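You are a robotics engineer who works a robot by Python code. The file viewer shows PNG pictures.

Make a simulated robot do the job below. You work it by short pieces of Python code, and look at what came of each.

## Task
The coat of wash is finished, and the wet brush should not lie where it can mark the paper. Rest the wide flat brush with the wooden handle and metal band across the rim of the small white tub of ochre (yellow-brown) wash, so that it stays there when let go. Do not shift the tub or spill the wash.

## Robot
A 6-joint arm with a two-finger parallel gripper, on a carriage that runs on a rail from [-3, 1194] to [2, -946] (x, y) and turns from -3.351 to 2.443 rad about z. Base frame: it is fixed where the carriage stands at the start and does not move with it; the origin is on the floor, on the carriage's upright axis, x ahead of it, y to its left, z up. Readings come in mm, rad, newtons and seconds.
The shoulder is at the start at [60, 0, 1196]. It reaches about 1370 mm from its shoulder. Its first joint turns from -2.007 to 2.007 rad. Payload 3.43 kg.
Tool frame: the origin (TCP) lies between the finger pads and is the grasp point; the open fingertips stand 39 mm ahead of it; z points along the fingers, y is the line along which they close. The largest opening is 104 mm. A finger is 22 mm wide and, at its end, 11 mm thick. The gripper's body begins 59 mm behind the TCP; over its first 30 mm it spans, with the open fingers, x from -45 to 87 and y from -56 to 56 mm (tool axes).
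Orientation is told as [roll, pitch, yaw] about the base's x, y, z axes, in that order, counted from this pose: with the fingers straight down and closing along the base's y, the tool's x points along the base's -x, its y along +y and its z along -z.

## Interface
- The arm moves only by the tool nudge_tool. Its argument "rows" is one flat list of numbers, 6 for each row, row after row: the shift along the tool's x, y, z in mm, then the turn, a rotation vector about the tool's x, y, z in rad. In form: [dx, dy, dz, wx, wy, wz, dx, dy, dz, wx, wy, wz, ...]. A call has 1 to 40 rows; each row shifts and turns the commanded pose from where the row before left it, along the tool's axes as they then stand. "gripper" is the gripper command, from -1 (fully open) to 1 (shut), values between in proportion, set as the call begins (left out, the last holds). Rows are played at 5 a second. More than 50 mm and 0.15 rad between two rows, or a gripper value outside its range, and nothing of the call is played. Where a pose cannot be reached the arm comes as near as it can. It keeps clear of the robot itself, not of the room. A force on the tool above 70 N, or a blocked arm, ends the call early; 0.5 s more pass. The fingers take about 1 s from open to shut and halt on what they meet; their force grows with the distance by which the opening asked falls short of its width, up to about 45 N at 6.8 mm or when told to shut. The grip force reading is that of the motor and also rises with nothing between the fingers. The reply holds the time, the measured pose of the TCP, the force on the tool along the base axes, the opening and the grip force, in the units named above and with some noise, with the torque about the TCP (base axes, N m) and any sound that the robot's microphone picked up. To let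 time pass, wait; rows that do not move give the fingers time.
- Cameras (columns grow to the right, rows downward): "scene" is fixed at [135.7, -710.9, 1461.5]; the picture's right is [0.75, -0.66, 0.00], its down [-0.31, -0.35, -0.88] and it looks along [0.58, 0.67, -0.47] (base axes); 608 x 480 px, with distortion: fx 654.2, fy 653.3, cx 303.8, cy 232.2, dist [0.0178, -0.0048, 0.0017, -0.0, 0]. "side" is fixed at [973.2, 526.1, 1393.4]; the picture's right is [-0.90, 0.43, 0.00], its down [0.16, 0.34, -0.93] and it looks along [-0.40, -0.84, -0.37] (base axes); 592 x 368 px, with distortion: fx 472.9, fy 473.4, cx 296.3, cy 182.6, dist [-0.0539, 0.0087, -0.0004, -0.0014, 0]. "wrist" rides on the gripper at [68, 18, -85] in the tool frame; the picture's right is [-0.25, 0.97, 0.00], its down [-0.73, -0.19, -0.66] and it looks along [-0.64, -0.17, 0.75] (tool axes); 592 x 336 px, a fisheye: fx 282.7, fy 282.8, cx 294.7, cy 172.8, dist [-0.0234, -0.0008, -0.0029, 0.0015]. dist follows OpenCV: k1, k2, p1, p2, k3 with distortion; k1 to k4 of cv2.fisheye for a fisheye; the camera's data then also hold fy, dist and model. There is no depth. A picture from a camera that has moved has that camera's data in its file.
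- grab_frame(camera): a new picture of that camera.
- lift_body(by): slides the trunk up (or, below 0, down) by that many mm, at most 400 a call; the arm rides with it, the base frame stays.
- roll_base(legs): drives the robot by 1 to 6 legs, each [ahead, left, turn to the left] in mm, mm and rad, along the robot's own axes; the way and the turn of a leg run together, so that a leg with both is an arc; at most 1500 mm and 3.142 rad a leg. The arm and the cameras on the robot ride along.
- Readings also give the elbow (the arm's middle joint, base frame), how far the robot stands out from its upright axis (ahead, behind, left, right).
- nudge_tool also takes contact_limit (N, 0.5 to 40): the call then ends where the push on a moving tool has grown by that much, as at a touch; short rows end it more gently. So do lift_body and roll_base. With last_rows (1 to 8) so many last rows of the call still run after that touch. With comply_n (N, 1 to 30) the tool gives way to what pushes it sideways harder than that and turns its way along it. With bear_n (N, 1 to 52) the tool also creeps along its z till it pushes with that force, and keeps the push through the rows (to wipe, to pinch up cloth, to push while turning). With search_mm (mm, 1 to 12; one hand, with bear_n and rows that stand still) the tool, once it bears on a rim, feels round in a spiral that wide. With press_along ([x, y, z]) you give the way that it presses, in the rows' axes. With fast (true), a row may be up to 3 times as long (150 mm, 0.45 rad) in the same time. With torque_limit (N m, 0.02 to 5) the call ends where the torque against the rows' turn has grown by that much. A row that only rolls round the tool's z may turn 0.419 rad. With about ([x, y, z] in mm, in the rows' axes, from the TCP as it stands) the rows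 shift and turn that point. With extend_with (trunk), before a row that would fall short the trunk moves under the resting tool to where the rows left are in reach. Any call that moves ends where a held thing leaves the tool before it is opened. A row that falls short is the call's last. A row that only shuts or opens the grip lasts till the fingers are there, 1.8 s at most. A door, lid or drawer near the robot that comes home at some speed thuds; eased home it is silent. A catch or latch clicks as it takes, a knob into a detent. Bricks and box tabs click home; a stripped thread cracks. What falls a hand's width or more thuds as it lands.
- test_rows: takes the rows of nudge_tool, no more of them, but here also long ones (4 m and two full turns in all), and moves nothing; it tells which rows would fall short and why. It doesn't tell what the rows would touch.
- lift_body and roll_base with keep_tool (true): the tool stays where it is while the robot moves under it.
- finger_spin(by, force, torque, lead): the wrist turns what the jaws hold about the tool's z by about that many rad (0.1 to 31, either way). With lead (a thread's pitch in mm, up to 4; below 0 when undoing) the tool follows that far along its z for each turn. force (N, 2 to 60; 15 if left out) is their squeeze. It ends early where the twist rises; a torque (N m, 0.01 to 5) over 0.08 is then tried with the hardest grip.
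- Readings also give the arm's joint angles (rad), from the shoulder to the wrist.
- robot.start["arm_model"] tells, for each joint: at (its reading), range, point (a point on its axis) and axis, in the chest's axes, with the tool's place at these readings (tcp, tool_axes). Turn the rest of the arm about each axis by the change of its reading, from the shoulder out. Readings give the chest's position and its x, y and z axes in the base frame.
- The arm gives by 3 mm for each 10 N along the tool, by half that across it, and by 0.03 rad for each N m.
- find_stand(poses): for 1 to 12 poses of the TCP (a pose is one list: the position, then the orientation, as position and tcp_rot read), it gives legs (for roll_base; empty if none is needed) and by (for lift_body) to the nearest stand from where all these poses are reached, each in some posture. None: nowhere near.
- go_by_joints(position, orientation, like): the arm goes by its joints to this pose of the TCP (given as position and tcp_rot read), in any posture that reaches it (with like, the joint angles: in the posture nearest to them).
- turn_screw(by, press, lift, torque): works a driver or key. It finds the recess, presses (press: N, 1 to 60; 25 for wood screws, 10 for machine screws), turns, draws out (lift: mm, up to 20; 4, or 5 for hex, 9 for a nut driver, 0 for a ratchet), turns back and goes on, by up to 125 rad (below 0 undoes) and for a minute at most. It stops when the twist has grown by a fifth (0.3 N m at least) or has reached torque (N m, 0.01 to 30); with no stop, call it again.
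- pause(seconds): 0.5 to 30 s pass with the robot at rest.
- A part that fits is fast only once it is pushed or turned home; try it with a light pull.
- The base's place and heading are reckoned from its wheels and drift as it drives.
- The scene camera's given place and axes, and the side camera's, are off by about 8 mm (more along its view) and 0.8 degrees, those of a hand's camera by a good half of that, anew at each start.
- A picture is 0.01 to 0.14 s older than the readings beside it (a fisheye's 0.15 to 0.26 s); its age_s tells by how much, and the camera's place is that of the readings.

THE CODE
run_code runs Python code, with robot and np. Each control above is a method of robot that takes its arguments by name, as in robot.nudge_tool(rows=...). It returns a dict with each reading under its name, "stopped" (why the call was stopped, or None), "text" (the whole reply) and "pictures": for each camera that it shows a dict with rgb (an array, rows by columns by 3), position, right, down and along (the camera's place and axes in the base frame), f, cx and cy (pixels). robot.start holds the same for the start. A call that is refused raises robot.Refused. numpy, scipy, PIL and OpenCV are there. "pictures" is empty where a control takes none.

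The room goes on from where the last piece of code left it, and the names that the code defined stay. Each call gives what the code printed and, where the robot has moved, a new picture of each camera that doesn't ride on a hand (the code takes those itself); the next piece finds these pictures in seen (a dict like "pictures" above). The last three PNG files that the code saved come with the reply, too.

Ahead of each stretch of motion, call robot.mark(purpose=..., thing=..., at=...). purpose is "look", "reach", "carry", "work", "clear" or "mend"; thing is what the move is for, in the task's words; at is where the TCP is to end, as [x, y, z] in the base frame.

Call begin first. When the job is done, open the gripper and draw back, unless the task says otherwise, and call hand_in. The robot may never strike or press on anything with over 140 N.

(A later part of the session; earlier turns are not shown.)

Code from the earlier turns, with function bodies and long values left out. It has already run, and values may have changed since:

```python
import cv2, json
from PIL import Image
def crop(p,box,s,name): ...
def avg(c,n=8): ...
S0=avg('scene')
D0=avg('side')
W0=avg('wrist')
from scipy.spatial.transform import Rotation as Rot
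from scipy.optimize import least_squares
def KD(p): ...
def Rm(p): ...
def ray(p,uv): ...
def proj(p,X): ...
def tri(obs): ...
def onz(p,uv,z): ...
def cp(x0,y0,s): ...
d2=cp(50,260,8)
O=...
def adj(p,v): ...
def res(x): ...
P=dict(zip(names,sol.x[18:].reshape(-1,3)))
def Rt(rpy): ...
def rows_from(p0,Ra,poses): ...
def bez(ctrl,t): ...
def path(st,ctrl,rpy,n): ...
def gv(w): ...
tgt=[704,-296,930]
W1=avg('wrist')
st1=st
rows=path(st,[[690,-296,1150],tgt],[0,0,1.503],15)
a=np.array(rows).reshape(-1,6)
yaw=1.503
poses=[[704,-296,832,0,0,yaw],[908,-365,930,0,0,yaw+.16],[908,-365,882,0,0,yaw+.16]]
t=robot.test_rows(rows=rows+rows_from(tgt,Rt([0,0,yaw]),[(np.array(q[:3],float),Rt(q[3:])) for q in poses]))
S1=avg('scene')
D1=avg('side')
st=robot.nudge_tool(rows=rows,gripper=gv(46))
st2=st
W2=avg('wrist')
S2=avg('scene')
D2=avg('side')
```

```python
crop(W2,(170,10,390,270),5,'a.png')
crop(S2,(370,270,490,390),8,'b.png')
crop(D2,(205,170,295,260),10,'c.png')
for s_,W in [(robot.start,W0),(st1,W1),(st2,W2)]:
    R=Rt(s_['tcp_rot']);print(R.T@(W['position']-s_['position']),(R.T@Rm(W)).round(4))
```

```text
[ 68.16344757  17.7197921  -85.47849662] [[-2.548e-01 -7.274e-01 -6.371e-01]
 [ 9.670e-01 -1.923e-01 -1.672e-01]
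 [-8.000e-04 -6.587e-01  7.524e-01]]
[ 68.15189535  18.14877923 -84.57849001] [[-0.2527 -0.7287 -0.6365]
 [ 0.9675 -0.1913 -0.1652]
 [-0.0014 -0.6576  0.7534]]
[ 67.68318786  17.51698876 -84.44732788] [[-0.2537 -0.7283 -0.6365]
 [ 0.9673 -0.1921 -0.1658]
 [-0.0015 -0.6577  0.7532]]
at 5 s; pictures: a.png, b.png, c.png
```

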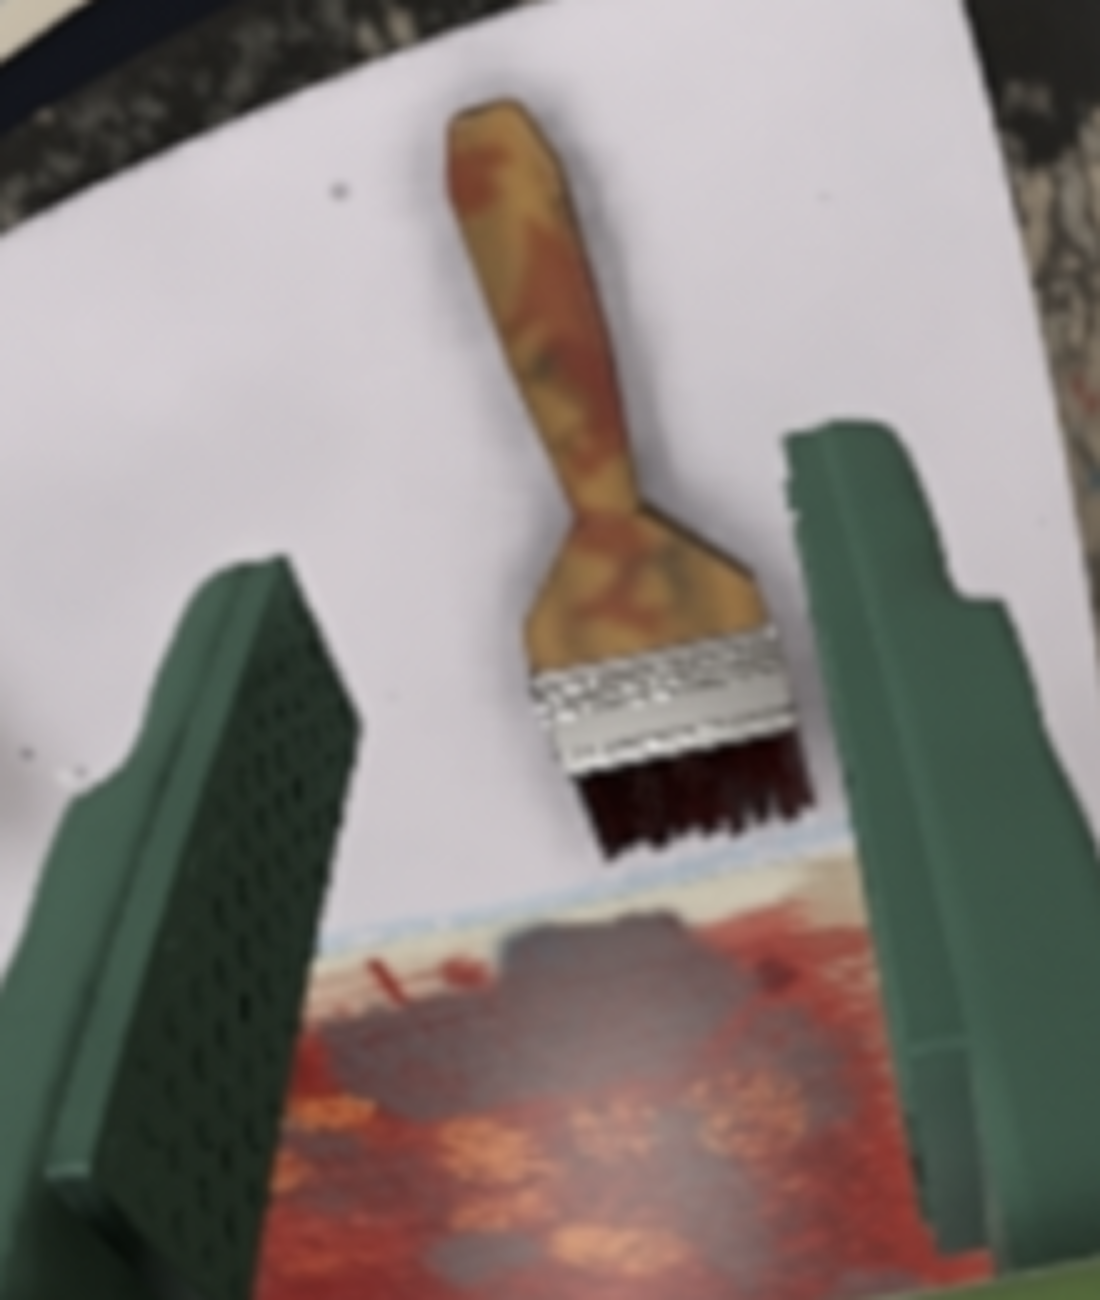

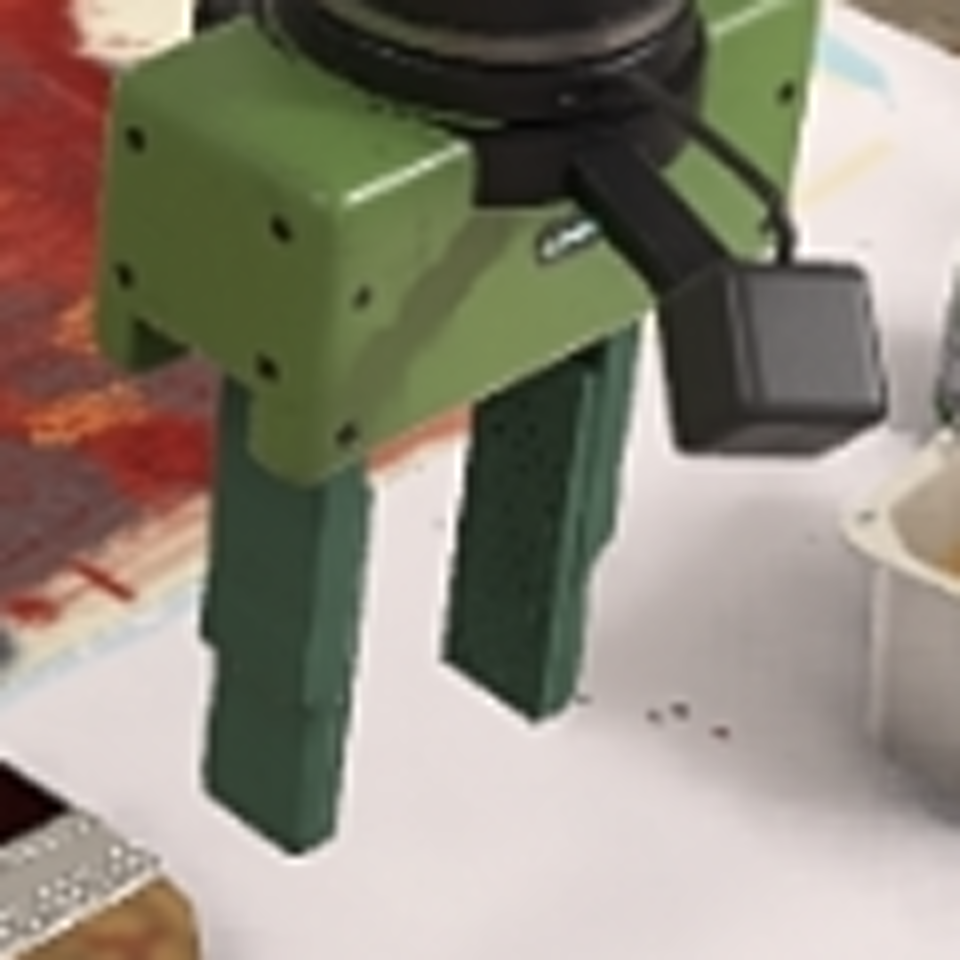

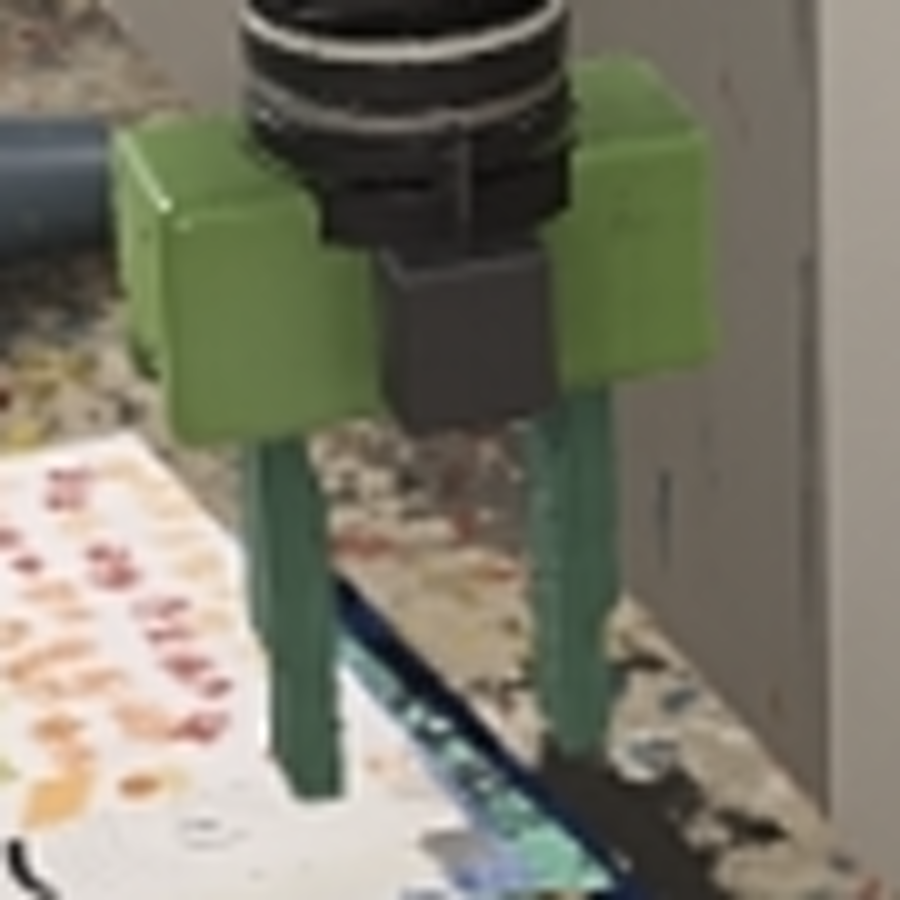

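```python
crop(W1,(80,110,220,290),6,'a.png')
crop(W1,(300,60,480,240),6,'b.png')
crop(D1,(350,0,430,70),12,'c.png')
```

```text
at 5 s; pictures: a.png, b.png, c.png
```

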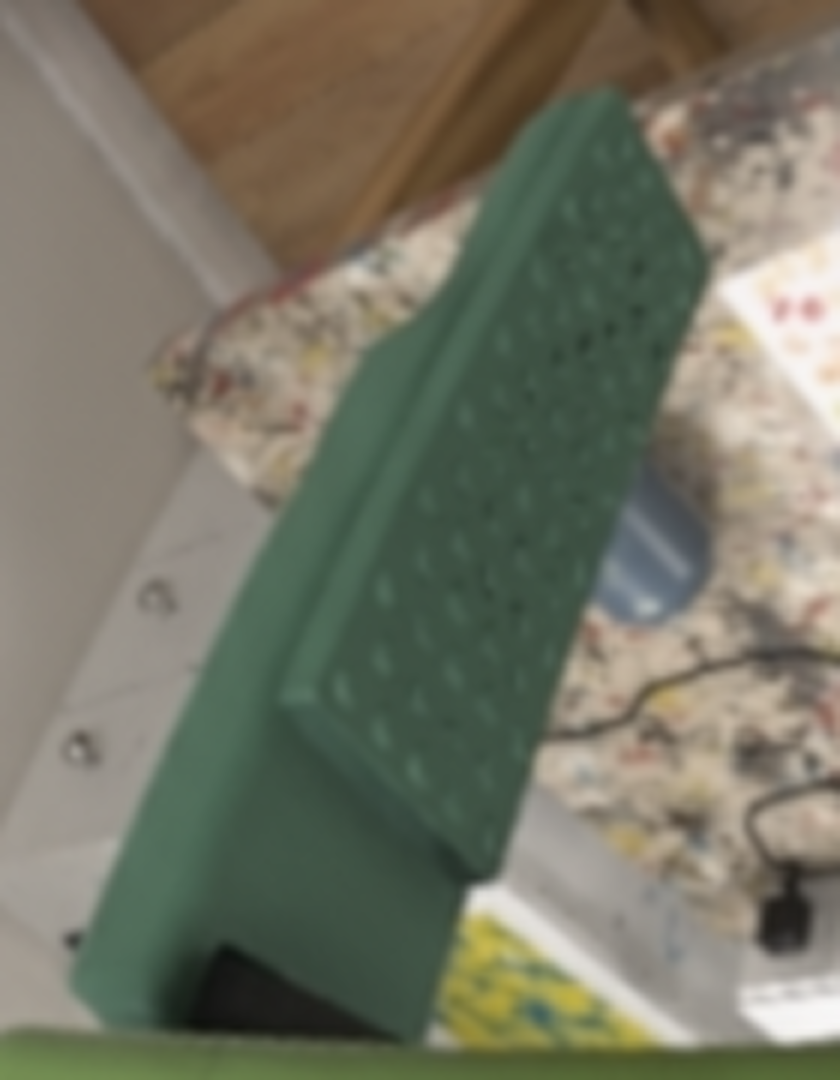

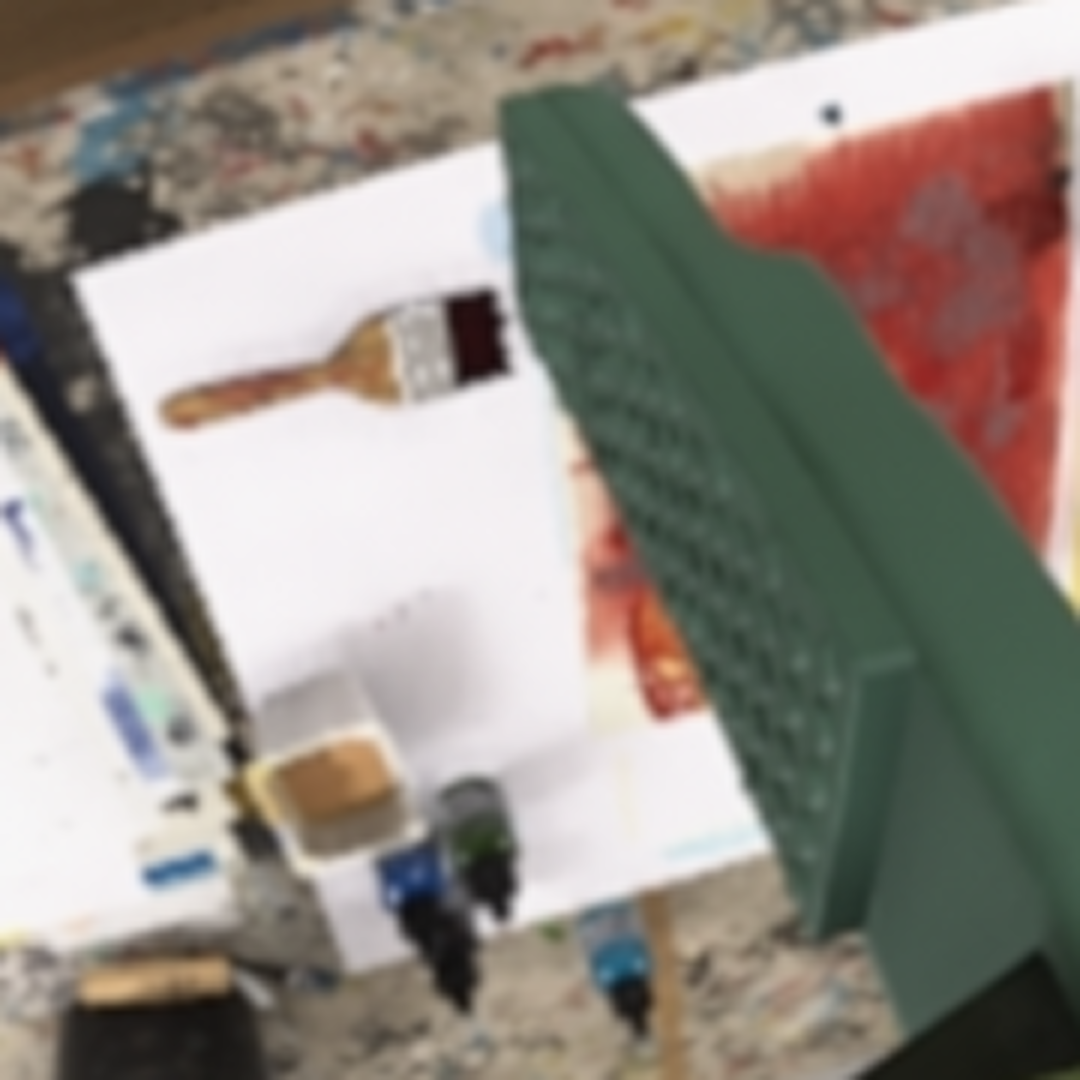

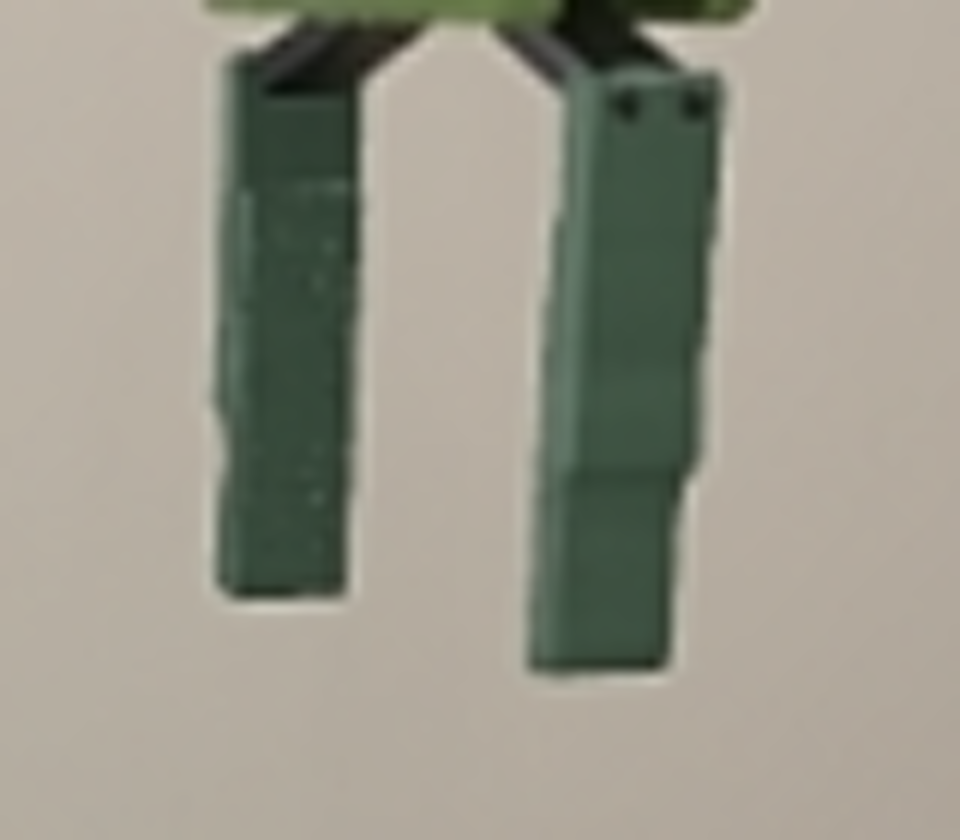

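```python
wl=cp(80,110,6);wr=cp(300,60,6);w2=cp(170,10,5);wf=cp(0,0,2.5);s3=cp(370,270,8);d3=cp(205,170,10);s4=cp(130,0,5);d4=cp(350,0,12)
camT_p=np.array([68,17.8,-84.8]);M=np.array([[-0.2537,-0.7282,-0.6367],[0.9673,-0.1919,-0.166],[-0.0012,-0.658,0.753]]);u,_,vt=np.linalg.svd(M);camT_R=u@vt
def toolpose(W):
    R=Rm(W)@camT_R.T; return np.array(W['position'])-R@camT_p,R
def avgpose(n=20):
    L=[robot.grab_frame(camera='wrist')['pictures']['wrist'] for i in range(n)]
    p=dict(L[-1]); p['rgb']=np.mean([np.array(q['rgb'],float) for q in L],0).round().astype(np.uint8)
    for k in ['position','right','down','along']: p[k]=np.mean([q[k] for q in L],0)
    print('pos sd',np.std([q['position'] for q in L],0))
    return p
W2=avgpose()
Ws={'W':W0,'W1':W1,'W2':W2}
add={'W1':{'paper_c':wr(70,274),'hend':wr(160,412),'fer_b_near':wr(444,297),'fer_b_far':wr(457,386),'fer_h_near':wr(388,310),'fer_h_far':wr(402,404),'br_near':wr(497,289),'br_far':wr(511,373),'neck':wr(330,374),'tubA':wr(378,722),'tubB':wr(243,768),'tubC':wr(305,876),'tubD':wr(428,830),'green':wr(503,914),'spot2':wr(425,594)},
'W2':{'hend':w2(483,108),'fer_b_near':w2(797,724),'fer_b_far':w2(570,777),'fer_h_near':w2(775,624),'fer_h_far':w2(531,676),'br_near':w2(816,806),'br_far':w2(606,861),'neck':w2(607,510),'spot1':w2(339,190),'spot2':w2(27,753),'green':wf(172,590),'blue':wf(84,566)}}
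for c in add:
    for k,v in add[c].items(): O[k][c]=v
O['sa']={'S':s3(721,732),'D':d2(1070,426),'W2':wf(386,365)}
O['sb']={'S':s3(680,710),'D':d2(1079,447),'W2':wf(399,382)}
O['sc']={'S':s3(654,716),'D':d2(1103,443),'W2':wf(411,383)}
O['dot']={'S':np.array([263.5,336.]),'W1':wr(831,114),'W':np.array([343.8,106.3])}
flat=['paper_c','spot1','spot2','spot3','pink','sa','sb','sc','dot']
# finger obs: (camera, pose key, side, xsign, 'tip'/'top', extra y, uv)
F=[('W1','W1',-1,1,0,wl(618,88)),('W1','W1',-1,-1,0,wl(711,264)),('W1','W1',-1,1,1,wl(314,700)),('W1','W1',-1,-1,1,wl(496,876)),
('W1','W1',1,1,0,wr(500,100)),('W1','W1',1,-1,0,wr(524,322)),('W1','W1',1,1,1,wr(860,665)),('W1','W1',1,-1,1,wr(815,938)),
('W2','W2',-1,1,0,w2(286,555)),('W2','W2',-1,-1,0,w2(362,720)),('W2','W2',-1,1,1,w2(88,1172)),('W2','W2',1,1,0,w2(783,436)),('W2','W2',1,1,1,w2(910,1048)),('W2','W2',-1,-1,1,wf(548,690)),
('S','W2',-1,-1,0,s3(442,658)),('S','W2',-1,1,0,s3(537,723)),('S','W2',1,1,0,s3(337,838)),('D','W2',-1,-1,0,d3(343,797)),
('S','W1',1,1,0,s4(147,655)),('S','W1',1,-1,0,s4(270,635)),('S','W1',1,1,1,s4(110,222)),('S','W1',1,-1,1,s4(235,212)),('D','W1',-1,-1,0,d4(238,600)),('D','W1',-1,1,0,d4(347,597))]
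wid={'W1':103.8,'W2':45.8}
def bundle(verbose=True):
    global P,Cs,Ts,fx
    names=list(O);wk=list(Ws);nw=len(wk)
    def unpack(x):
        Cs={'S':adj(S0,x[:6]),'D':adj(D0,x[6:12])};Ts={}
        for i,k in enumerate(wk):
            p,R=toolpose(Ws[k]);v=x[22+6*i:28+6*i];p=p+v[:3];R=Rot.from_rotvec(v[3:]).as_matrix()@R;Ts[k]=(p,R)
            q=dict(Ws[k]);q['position']=p+R@(camT_p+x[12:15]);q['right'],q['down'],q['along']=(R@Rot.from_rotvec(x[15:18]).as_matrix()@camT_R).T;Cs[k]=q
        return Cs,Ts,x[22+6*nw:].reshape(-1,3)
    def res(x,pr=False):
        Cs,Ts,PP=unpack(x);dz,zt,hw,zT=x[18:22];r=[]
        for k,X in zip(names,PP):
            for c,uv in O[k].items():
                e=proj(Cs[c],X)[0]-uv;r+=list(e/0.5)
                if pr and abs(e).max()>1: print(k,c,e.round(1))
            if k in flat: r.append((X[2]-zT)/.3)
        for c,k,sy,sx,top,uv in F:
            p,R=Ts[k];X=p+R@np.array([sx*hw,sy*wid[k]/2,(zt if top else 39)+(dz if wid[k]<100 else 0)])
            e=proj(Cs[c],X)[0]-uv;r+=list(e/0.6)
            if pr and abs(e).max()>1: print('F',c,k,sy,sx,top,e.round(1))
        sg=np.r_[[6]*3,[.009]*3,[6]*3,[.009]*3,[3]*3,[.005]*3]
        sp=np.concatenate([[3,3,.5,.001,.001,.004] if k=='W' else [.4]*3+[.001]*3 for k in wk])
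        return np.r_[r,x[:18]/sg,x[22:22+6*nw]/sp,(hw-11)/.5]
    C_={'S':S0,'D':D0,**Ws}
    X0=np.array([P[k] if k in P else tri([(C_[c],uv) for c,uv in O[k].items()])[0] for k in names])
    sol=least_squares(res,np.r_[np.zeros(18),0,-30,11,800,np.zeros(6*nw),X0.ravel()],loss='soft_l1',x_scale='jac',max_nfev=40)
    fx=sol.x;Cs,Ts,PP=unpack(fx);P=dict(zip(names,PP))
    np.set_printoptions(suppress=True)
    res(fx,True);print(fx[:18].reshape(3,6).round(4),'dz,zt,hw,zT',fx[18:22].round(2),fx[22:22+6*nw].reshape(-1,6).round(3),sol.cost)
    for k in P: print(k,P[k].round(1))
bundle()
print(toolpose(W2)[0])
```

```text
pos sd [1.13686838e-13 1.13686838e-13 3.41060513e-13]
fer_h_near D [-1.2 -0.1]
fer_h_far D [-1.  -0.6]
tubB W [-0.2 -1.1]
green D [0.6 1.4]
green W2 [-1.2  0.8]
blue S [ 0.  -1.4]
blue W [0.1 1.2]
blue W2 [ 5.9 -6.7]
pink S [-0.5  1.2]
pink D [-2.  -0.1]
F W1 W1 -1 -1 1 [-0.3  1.2]
F W2 W2 -1 1 1 [ 1.5 -0.8]
F W2 W2 1 1 1 [-2.1  0.8]
F S W1 1 1 0 [ 0.4 -1.2]
F S W1 1 -1 0 [-1.1 -1.4]
F S W1 1 1 1 [0.2 1.5]
[[ 1.477  10.193  -4.5548 -0.0136 -0.0061 -0.0028]
 [ 1.4601  2.062  -4.9462  0.0011 -0.0053  0.0071]
 [-1.7499  5.2701  2.5973 -0.0017 -0.0083 -0.004 ]] dz,zt,hw,zT [-10.21 -28.58  10.26 800.69] [[ 0.491  0.772  0.09  -0.    -0.     0.004]
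 [ 0.146 -0.102 -0.141 -0.    -0.     0.   ]
 [-0.172  0.054  0.114  0.    -0.    -0.001]] 94.93200501639981
paper_c [ 634.9 -337.7  800.8]
hend [ 707.5 -324.9  805.6]
fer_b_near [ 693.5 -200.6  807.3]
fer_b_far [ 737.2 -203.   808. ]
fer_h_near [ 691.8 -223.1  806.7]
fer_h_far [ 736.  -226.8  807.7]
br_near [ 695.2 -177.9  805.3]
br_far [ 738.6 -177.6  805.1]
neck [ 712.5 -254.   806.6]
spot1 [ 733.7 -319.6  800.8]
spot2 [ 843.8 -239.6  800.6]
spot3 [ 921.4 -237.9  800.6]
tubA [ 865.9 -276.4  853. ]
tubB [ 871.4 -339.5  852.4]
tubC [ 951.5 -331.9  852.3]
tubD [ 945.4 -269.6  852.2]
green [ 987.5 -243.   882. ]
blue [1001.7 -281.4  886.6]
black [1054.4 -273.4  884.6]
pink [ 971.5 -335.3  800.8]
sa [ 855.7 -263.8  800.6]
sb [ 855.2 -254.4  800.6]
sc [ 849.9 -252.2  800.7]
dot [663.  -16.9 800.7]
[ 702.272145   -297.92318502  930.32289099]
at 5 s; pictures: none, as the robot has not moved
```

```python
del O['blue']['W2']; del O['pink']; del O['green']['W2']
bundle()
Lft=[(455,118),(446,180),(472,270),(512,372),(545,452),(575,518),(526,618),(531,676),(570,777),(606,861)]
Rgt=[(514,97),(556,152),(583,245),(612,345),(626,432),(638,502),(752,575),(775,624),(797,724),(816,806)]
for a,b in zip(Lft,Rgt):
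    A=onz(Cs['W2'],w2(*a),806.3);B=onz(Cs['W2'],w2(*b),806.3);print(((A+B)/2).round(1),np.linalg.norm(A-B).round(1))
def ortho(p,z,x0,x1,y0,y1,s=6,grid=10):
    xs=np.arange(x0,x1,1/s);ys=np.arange(y1,y0,-1/s);X,Y=np.meshgrid(xs,ys)
    uv=proj(p,np.c_[X.ravel(),Y.ravel(),np.full(X.size,z)]).reshape(*X.shape,2).astype(np.float32)
    im=cv2.remap(np.ascontiguousarray(p['rgb']),uv[...,0],uv[...,1],cv2.INTER_CUBIC);o=im.copy()
    for x in range(int(np.ceil(x0/grid)*grid),int(x1),grid):
        cv2.line(o,(int((x-x0)*s),0),(int((x-x0)*s),im.shape[0]),(0,200,255),1);cv2.putText(im,str(x),(int((x-x0)*s)+2,12),0,.4,(255,0,0),1);cv2.putText(o,str(x),(int((x-x0)*s)+2,12),0,.4,(255,0,0),1)
    for y in range(int(np.ceil(y0/grid)*grid),int(y1),grid):
        cv2.line(o,(0,int((y1-y)*s)),(im.shape[1],int((y1-y)*s)),(0,200,255),1);cv2.putText(im,str(y),(0,int((y1-y)*s)-2),0,.4,(255,0,0),1);cv2.putText(o,str(y),(0,int((y1-y)*s)-2),0,.4,(255,0,0),1)
    return cv2.addWeighted(im,.7,o,.3,0)
Image.fromarray(ortho(Cs['W2'],806.3,670,760,-340,-165)).save('a.png')
```

```text
fer_h_near D [-1.2 -0.1]
fer_h_far D [-1.  -0.6]
tubB W [-0.2 -1.1]
F W1 W1 -1 -1 1 [-0.3  1.2]
F W2 W2 -1 1 1 [ 1.5 -0.8]
F W2 W2 1 1 1 [-2.1  0.8]
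F S W1 1 1 0 [ 0.4 -1.2]
F S W1 1 -1 0 [-1.  -1.5]
F S W1 1 1 1 [0.2 1.5]
[[ 1.4211  9.9604 -4.6127 -0.0135 -0.0062 -0.0027]
 [ 3.0318  1.4168 -6.6624  0.0002 -0.0038  0.0058]
 [-1.7498  5.269   2.583  -0.0016 -0.0083 -0.0041]] dz,zt,hw,zT [-10.21 -28.59  10.26 800.63] [[ 0.582  0.909  0.077 -0.    -0.     0.003]
 [ 0.146 -0.108 -0.137 -0.    -0.     0.   ]
 [-0.181  0.061  0.122  0.    -0.    -0.001]] 58.23568123388726
paper_c [ 634.9 -337.7  800.7]
hend [ 707.5 -324.9  805.6]
fer_b_near [ 693.5 -200.6  807.2]
fer_b_far [ 737.2 -203.   808. ]
fer_h_near [ 691.8 -223.1  806.7]
fer_h_far [ 736.  -226.8  807.7]
br_near [ 695.2 -177.9  805.3]
br_far [ 738.6 -177.6  805.1]
neck [ 712.5 -254.   806.6]
spot1 [ 733.8 -319.6  800.7]
spot2 [ 843.8 -239.5  800.6]
spot3 [ 921.3 -237.9  800.6]
tubA [ 865.8 -276.4  853. ]
tubB [ 871.3 -339.5  852.5]
tubC [ 951.4 -331.8  852.3]
tubD [ 945.3 -269.5  852.3]
green [ 987.2 -243.1  883.9]
blue [1001.3 -282.1  884.4]
black [1054.2 -273.4  884.5]
sa [ 855.7 -263.7  800.6]
sb [ 855.2 -254.4  800.6]
sc [ 849.9 -252.2  800.7]
dot [663.  -16.8 800.6]
[ 707.3 -325.   806.3] 9.2
[ 708.3 -315.5  806.3] 16.8
[ 709.7 -300.3  806.3] 17.3
[ 710.4 -282.4  806.3] 16.4
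[ 711.8 -267.2  806.3] 13.6
[ 712.7 -254.   806.3] 10.9
[ 713.  -236.1  806.3] 40.1
[ 714.2 -224.6  806.3] 44.7
[ 715.7 -200.8  806.3] 44.3
[ 716.7 -178.9  806.3] 43.6
at 5 s; pictures: a.png
```

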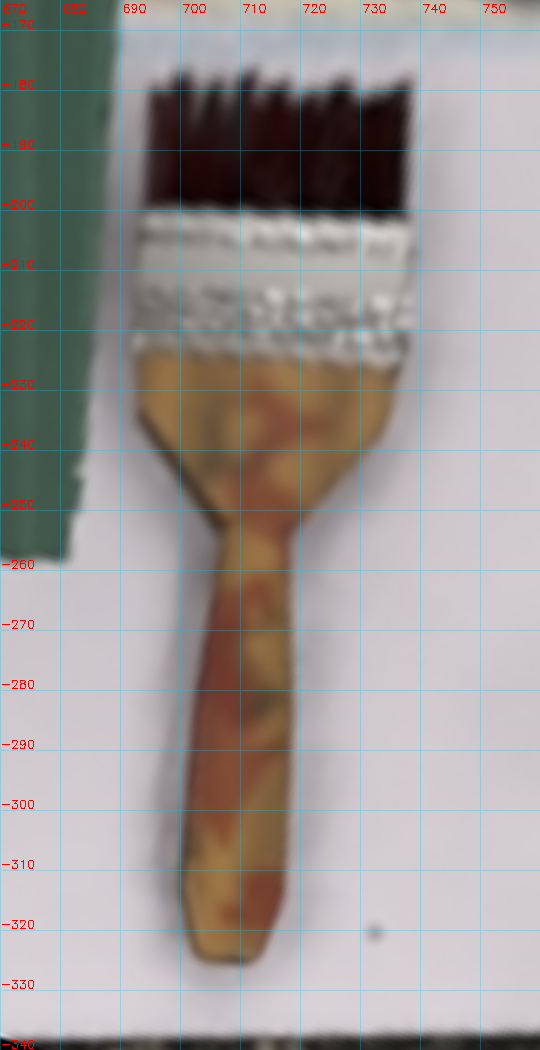

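```python
robot.mark(purpose="reach",thing="wide flat brush",at=[709.8,-292,827])
rows=path(st,[[709.8,-292,890],[709.8,-292,843]],[0,0,1.506],6)
st=robot.nudge_tool(rows=rows,gripper=gv(26));print(st['text'])
st3=st;W3=avg('wrist');S3=avg('scene');D3=avg('side')
crop(W3,(170,10,390,270),5,'a.png')
crop(S3,(345,330,465,450),8,'b.png')
crop(D3,(210,240,300,330),10,'c.png')
```

```text
time_s: 6.9
position: [712.4, -290.5, 840.8]
tcp_rot: [0.001, 0.0, 1.504]
force: [-0.2, -1.0, 0.9]
wrist_torque: [0.0, 0.03, -0.01]
grip_width: 25.7
grip_force: 0.2
joint angles: [0.061, 1.023, 0.0, 2.131, -0.037, -0.01, -1.532]
elbow: [673.6, -289.9, 1515.8]
joints allow a turn about the tool's z of: [5.934, -3.142]
trunk travel left (down, up): [-811.0, 179.0]
robot x, y, heading: [-0.2, -246.3, -0.002]
stands out: [784.0, 291.0, 1673.0, 928.0]
chest position: [0.9, -249.2, 1196.1]
chest axes: [[1.0, -0.0037, 0.0], [0.0037, 1.0, 0.0], [0.0, 0.0, 1.0]]
at 7 s; pictures: scene, side, a.png, b.png, c.png
```

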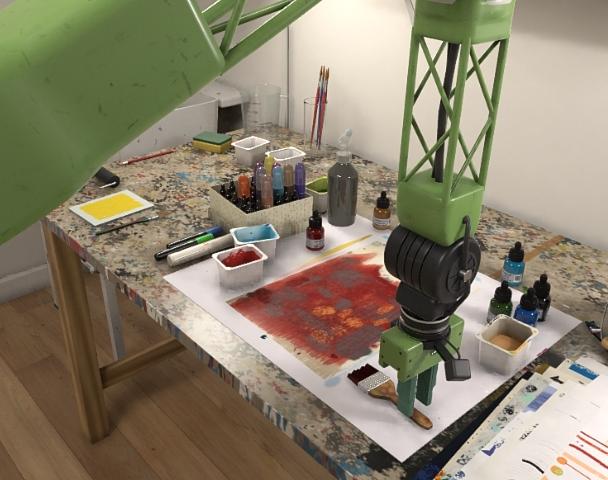

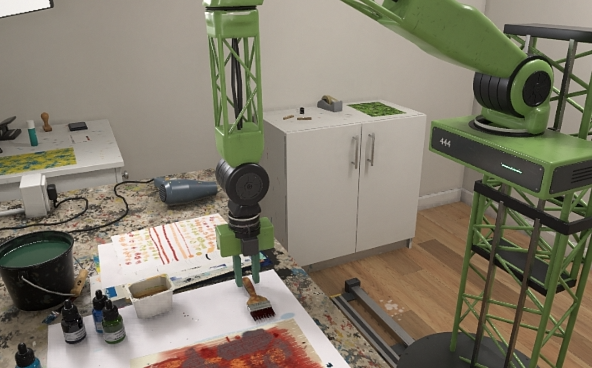

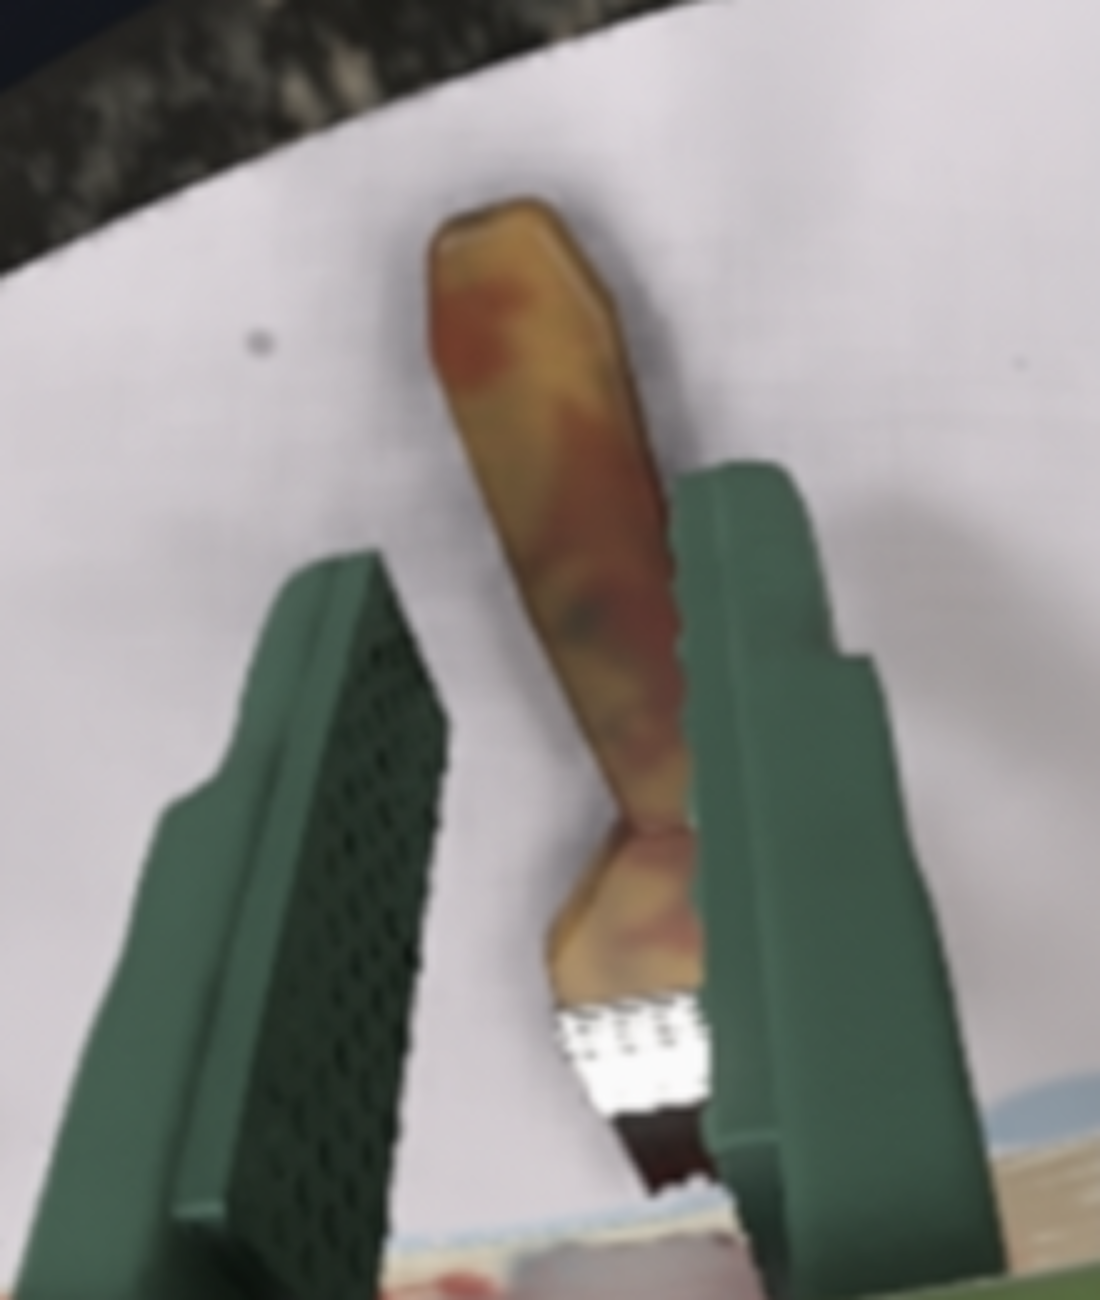

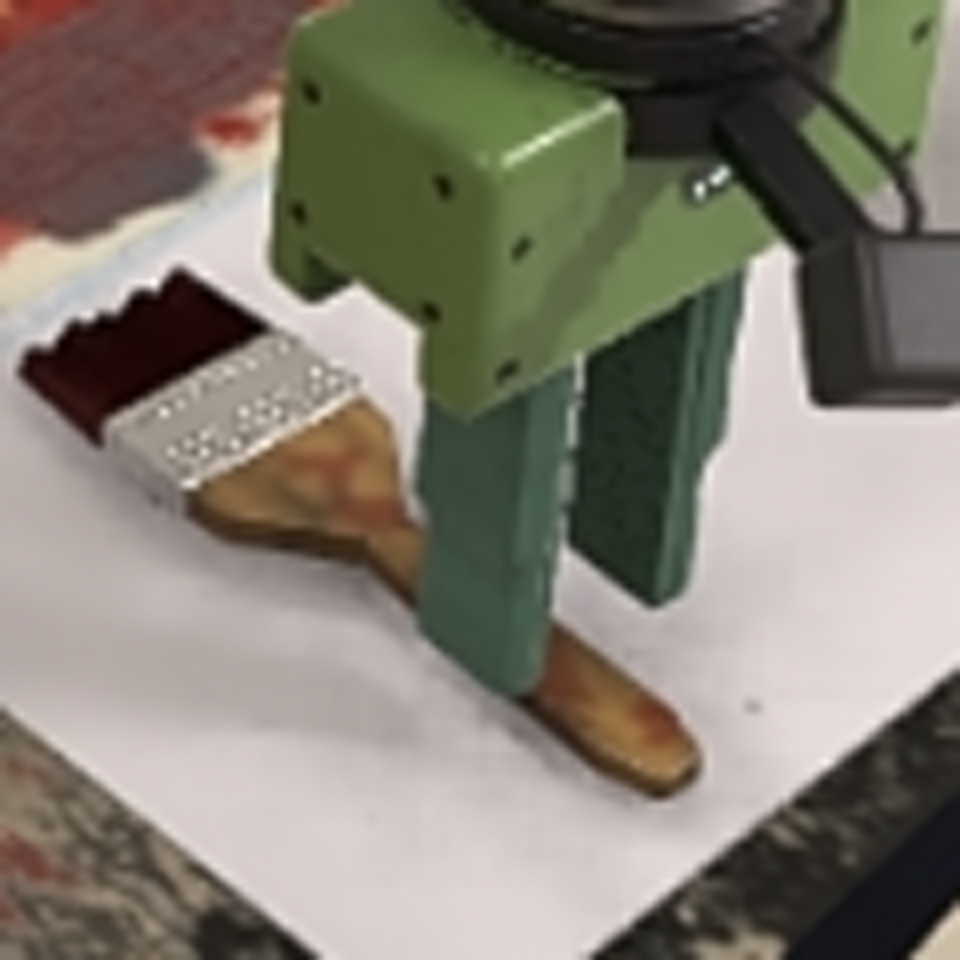

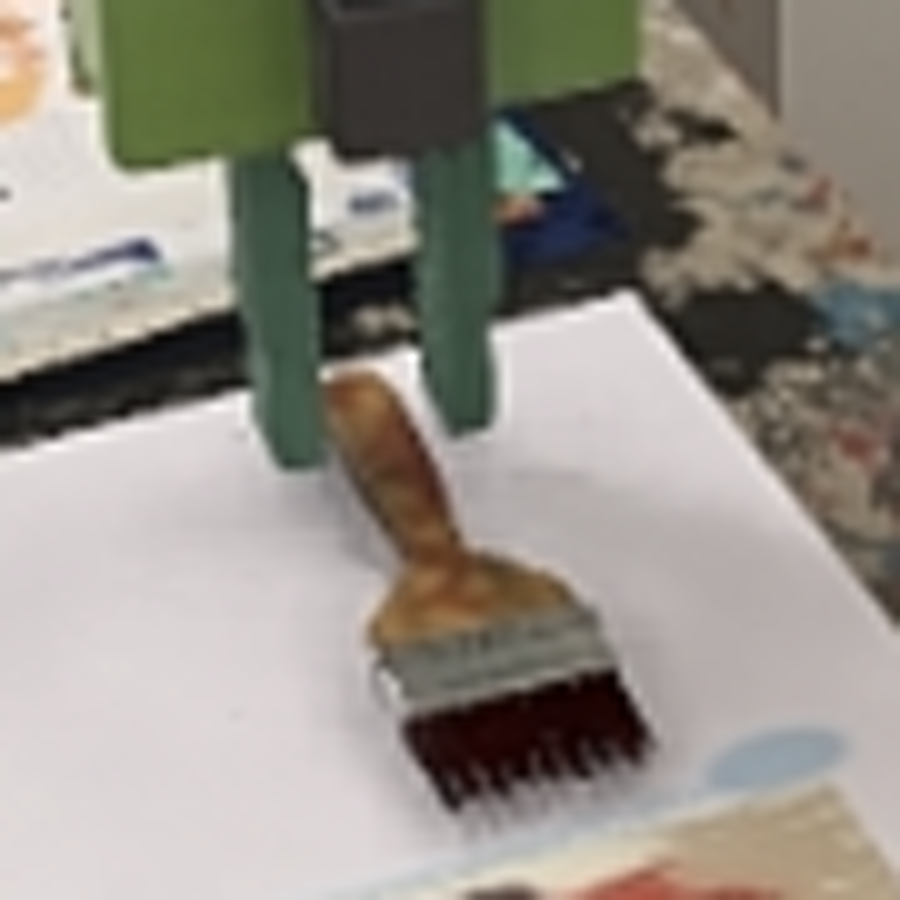

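```python
def wcam(W):
    p,R=toolpose(W);q=dict(W);q['position']=p+R@(camT_p+fx[12:15]);q['right'],q['down'],q['along']=(R@Rot.from_rotvec(fx[15:18]).as_matrix()@camT_R).T;return q
def tcam(W):
    q=dict(W);q['position']=(camT_p+fx[12:15]);q['right'],q['down'],q['along']=(Rot.from_rotvec(fx[15:18]).as_matrix()@camT_R).T;return q
T=tcam(W3);c3=wcam(W3);print(toolpose(W3)[0])
def onx(p,uv,x):
    o,d=ray(p,uv);return o+d*(x-o[0])/d[0]
for nm,L in [('46',[((286,555),1),((362,720),-1),((783,436),1),((88,1172),1),((910,1048),1)]),('26',[((378,549),1),((450,720),-1),((674,477),1),((222,1208),1),((714,1140),1)])]:
    print(nm,[onx(T,w2(*uv),s*10.26).round(1) for uv,s in L])
print('spot1',tri([(Cs['W2'],w2(339,190)),(c3,w2(259,343)),(Cs['S'],O['spot1']['S']),(Cs['D'],O['spot1']['D'])]))
for a,b in [((437,228),(540,197)),((430,350),(611,303)),((490,520),(655,470))]:
    A=onz(c3,w2(*a),805.3);B=onz(c3,w2(*b),805.3);print(((A+B)/2).round(1),np.linalg.norm(A-B).round(1))
for k,uv in [('fer_h_far',(555,1010)),('fer_b_far',(603,1118)),('br_far',(652,1196))]:
    print(k,tri([(Cs[c],v) for c,v in O[k].items()]+[(c3,w2(*uv))]))
s5=cp(345,330,8);d5=cp(210,240,10)
print(tri([(Cs['S'],s5(568,540)),(Cs['D'],d5(326,465)),(c3,w2(450,720))]))
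print(tri([(Cs['S'],s5(653,608)),(c3,w2(378,549))]))
```

```text
[ 714.31796787 -290.76715629  840.80495292]
46 [array([ 10.3, -23.2,  28.4]), array([-10.3, -23.4,  29. ]), array([10.3, 23.3, 28.3]), array([ 10.3, -23.4, -39. ]), array([ 10.3,  23.5, -38.7])]
26 [array([ 10.3, -13.4,  24.8]), array([-10.3, -13.7,  25.7]), array([10.3, 13.4, 25.1]), array([ 10.3, -13.6, -42.5]), array([ 10.3,  13.3, -42.2])]
spot1 (array([ 733.25244987, -319.87037262,  802.03059664]), [array([ 0.3, -0.2]), array([ 1. , -0.7]), array([ 0.1, -0.4]), array([-0.2,  0.1])])
[ 708.7 -324.8  805.3] 9.3
[ 709.9 -313.8  805.3] 16.7
[ 711.3 -296.   805.3] 16.5
fer_h_far (array([ 736.17206482, -227.34522353,  807.37777266]), [array([0.7, 0.6]), array([-1.2, -0.6]), array([ 0.4, -0.6]), array([ 0. , -0.2]), array([-0.2, -0.5]), array([2.8, 2.1])])
fer_b_far (array([ 737.61285175, -203.34262628,  807.09765772]), [array([0.3, 0.2]), array([-0.3,  0.3]), array([ 0.1, -0.1]), array([-0.1,  0.5]), array([-0.4, -1. ]), array([3.1, 1.6])])
br_far (array([ 738.95255763, -178.02393532,  804.50636173]), [array([0.5, 0.4]), array([-0.9, -0.1]), array([ 0.1, -0.2]), array([ 0.2, -0.2]), array([-0.3, -0.8]), array([2.1, 1.7])])
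(array([ 727.36844766, -281.65748683,  815.71930839]), [array([ 0., -0.]), array([-0.5, -0. ]), array([ 2.2, -0.2])])
(array([ 728.30292504, -300.31556774,  812.61538319]), [array([-0., -0.]), array([-0.1, -0.1])])
at 7 s; pictures: none, as the robot has not moved
```

```python
robot.mark(purpose="reach",thing="wide flat brush",at=[709.8,-291,826.5])
rows=[0.3,1.7,3,0,0,0, 0.2,1.0,4,0,0,0, 0,0,3,0,0,0, 0,0,2,0,0,0]+[0,0,0.8,0,0,0]*7
st=robot.nudge_tool(rows=rows,contact_limit=2.5);print(st['text'])
W4=avg('wrist');S4=avg('scene');D4=avg('side');print(toolpose(W4)[0])
crop(W4,(170,10,390,270),5,'a.png')
crop(S4,(345,330,465,450),8,'b.png')
crop(D4,(210,240,300,330),10,'c.png')
```

```text
time_s: 9.5
position: [709.0, -293.8, 826.0]
tcp_rot: [-0.001, 0.002, 1.504]
force: [-0.4, -0.2, 0.7]
wrist_torque: [0.01, 0.03, 0.0]
grip_width: 25.7
grip_force: 0.0
joint angles: [0.061, 1.044, 0.0, 2.131, 0.037, -0.033, -1.606]
elbow: [679.4, -290.2, 1504.8]
joints allow a turn about the tool's z of: [4.887, -1.745]
trunk travel left (down, up): [-811.0, 179.0]
robot x, y, heading: [-0.2, -246.3, -0.002]
stands out: [787.0, 291.0, 1673.0, 928.0]
chest position: [0.9, -249.2, 1196.1]
chest axes: [[1.0, -0.0037, 0.0], [0.0037, 1.0, 0.0], [0.0, 0.0, 1.0]]
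stopped in row 10: the force on the tool changed by as much as was asked; the commanded pose now lies on the row's line, as far along as the tool got
[ 709.37588906 -291.37474424  826.10970547]
at 9 s; pictures: scene, side, a.png, b.png, c.png
```

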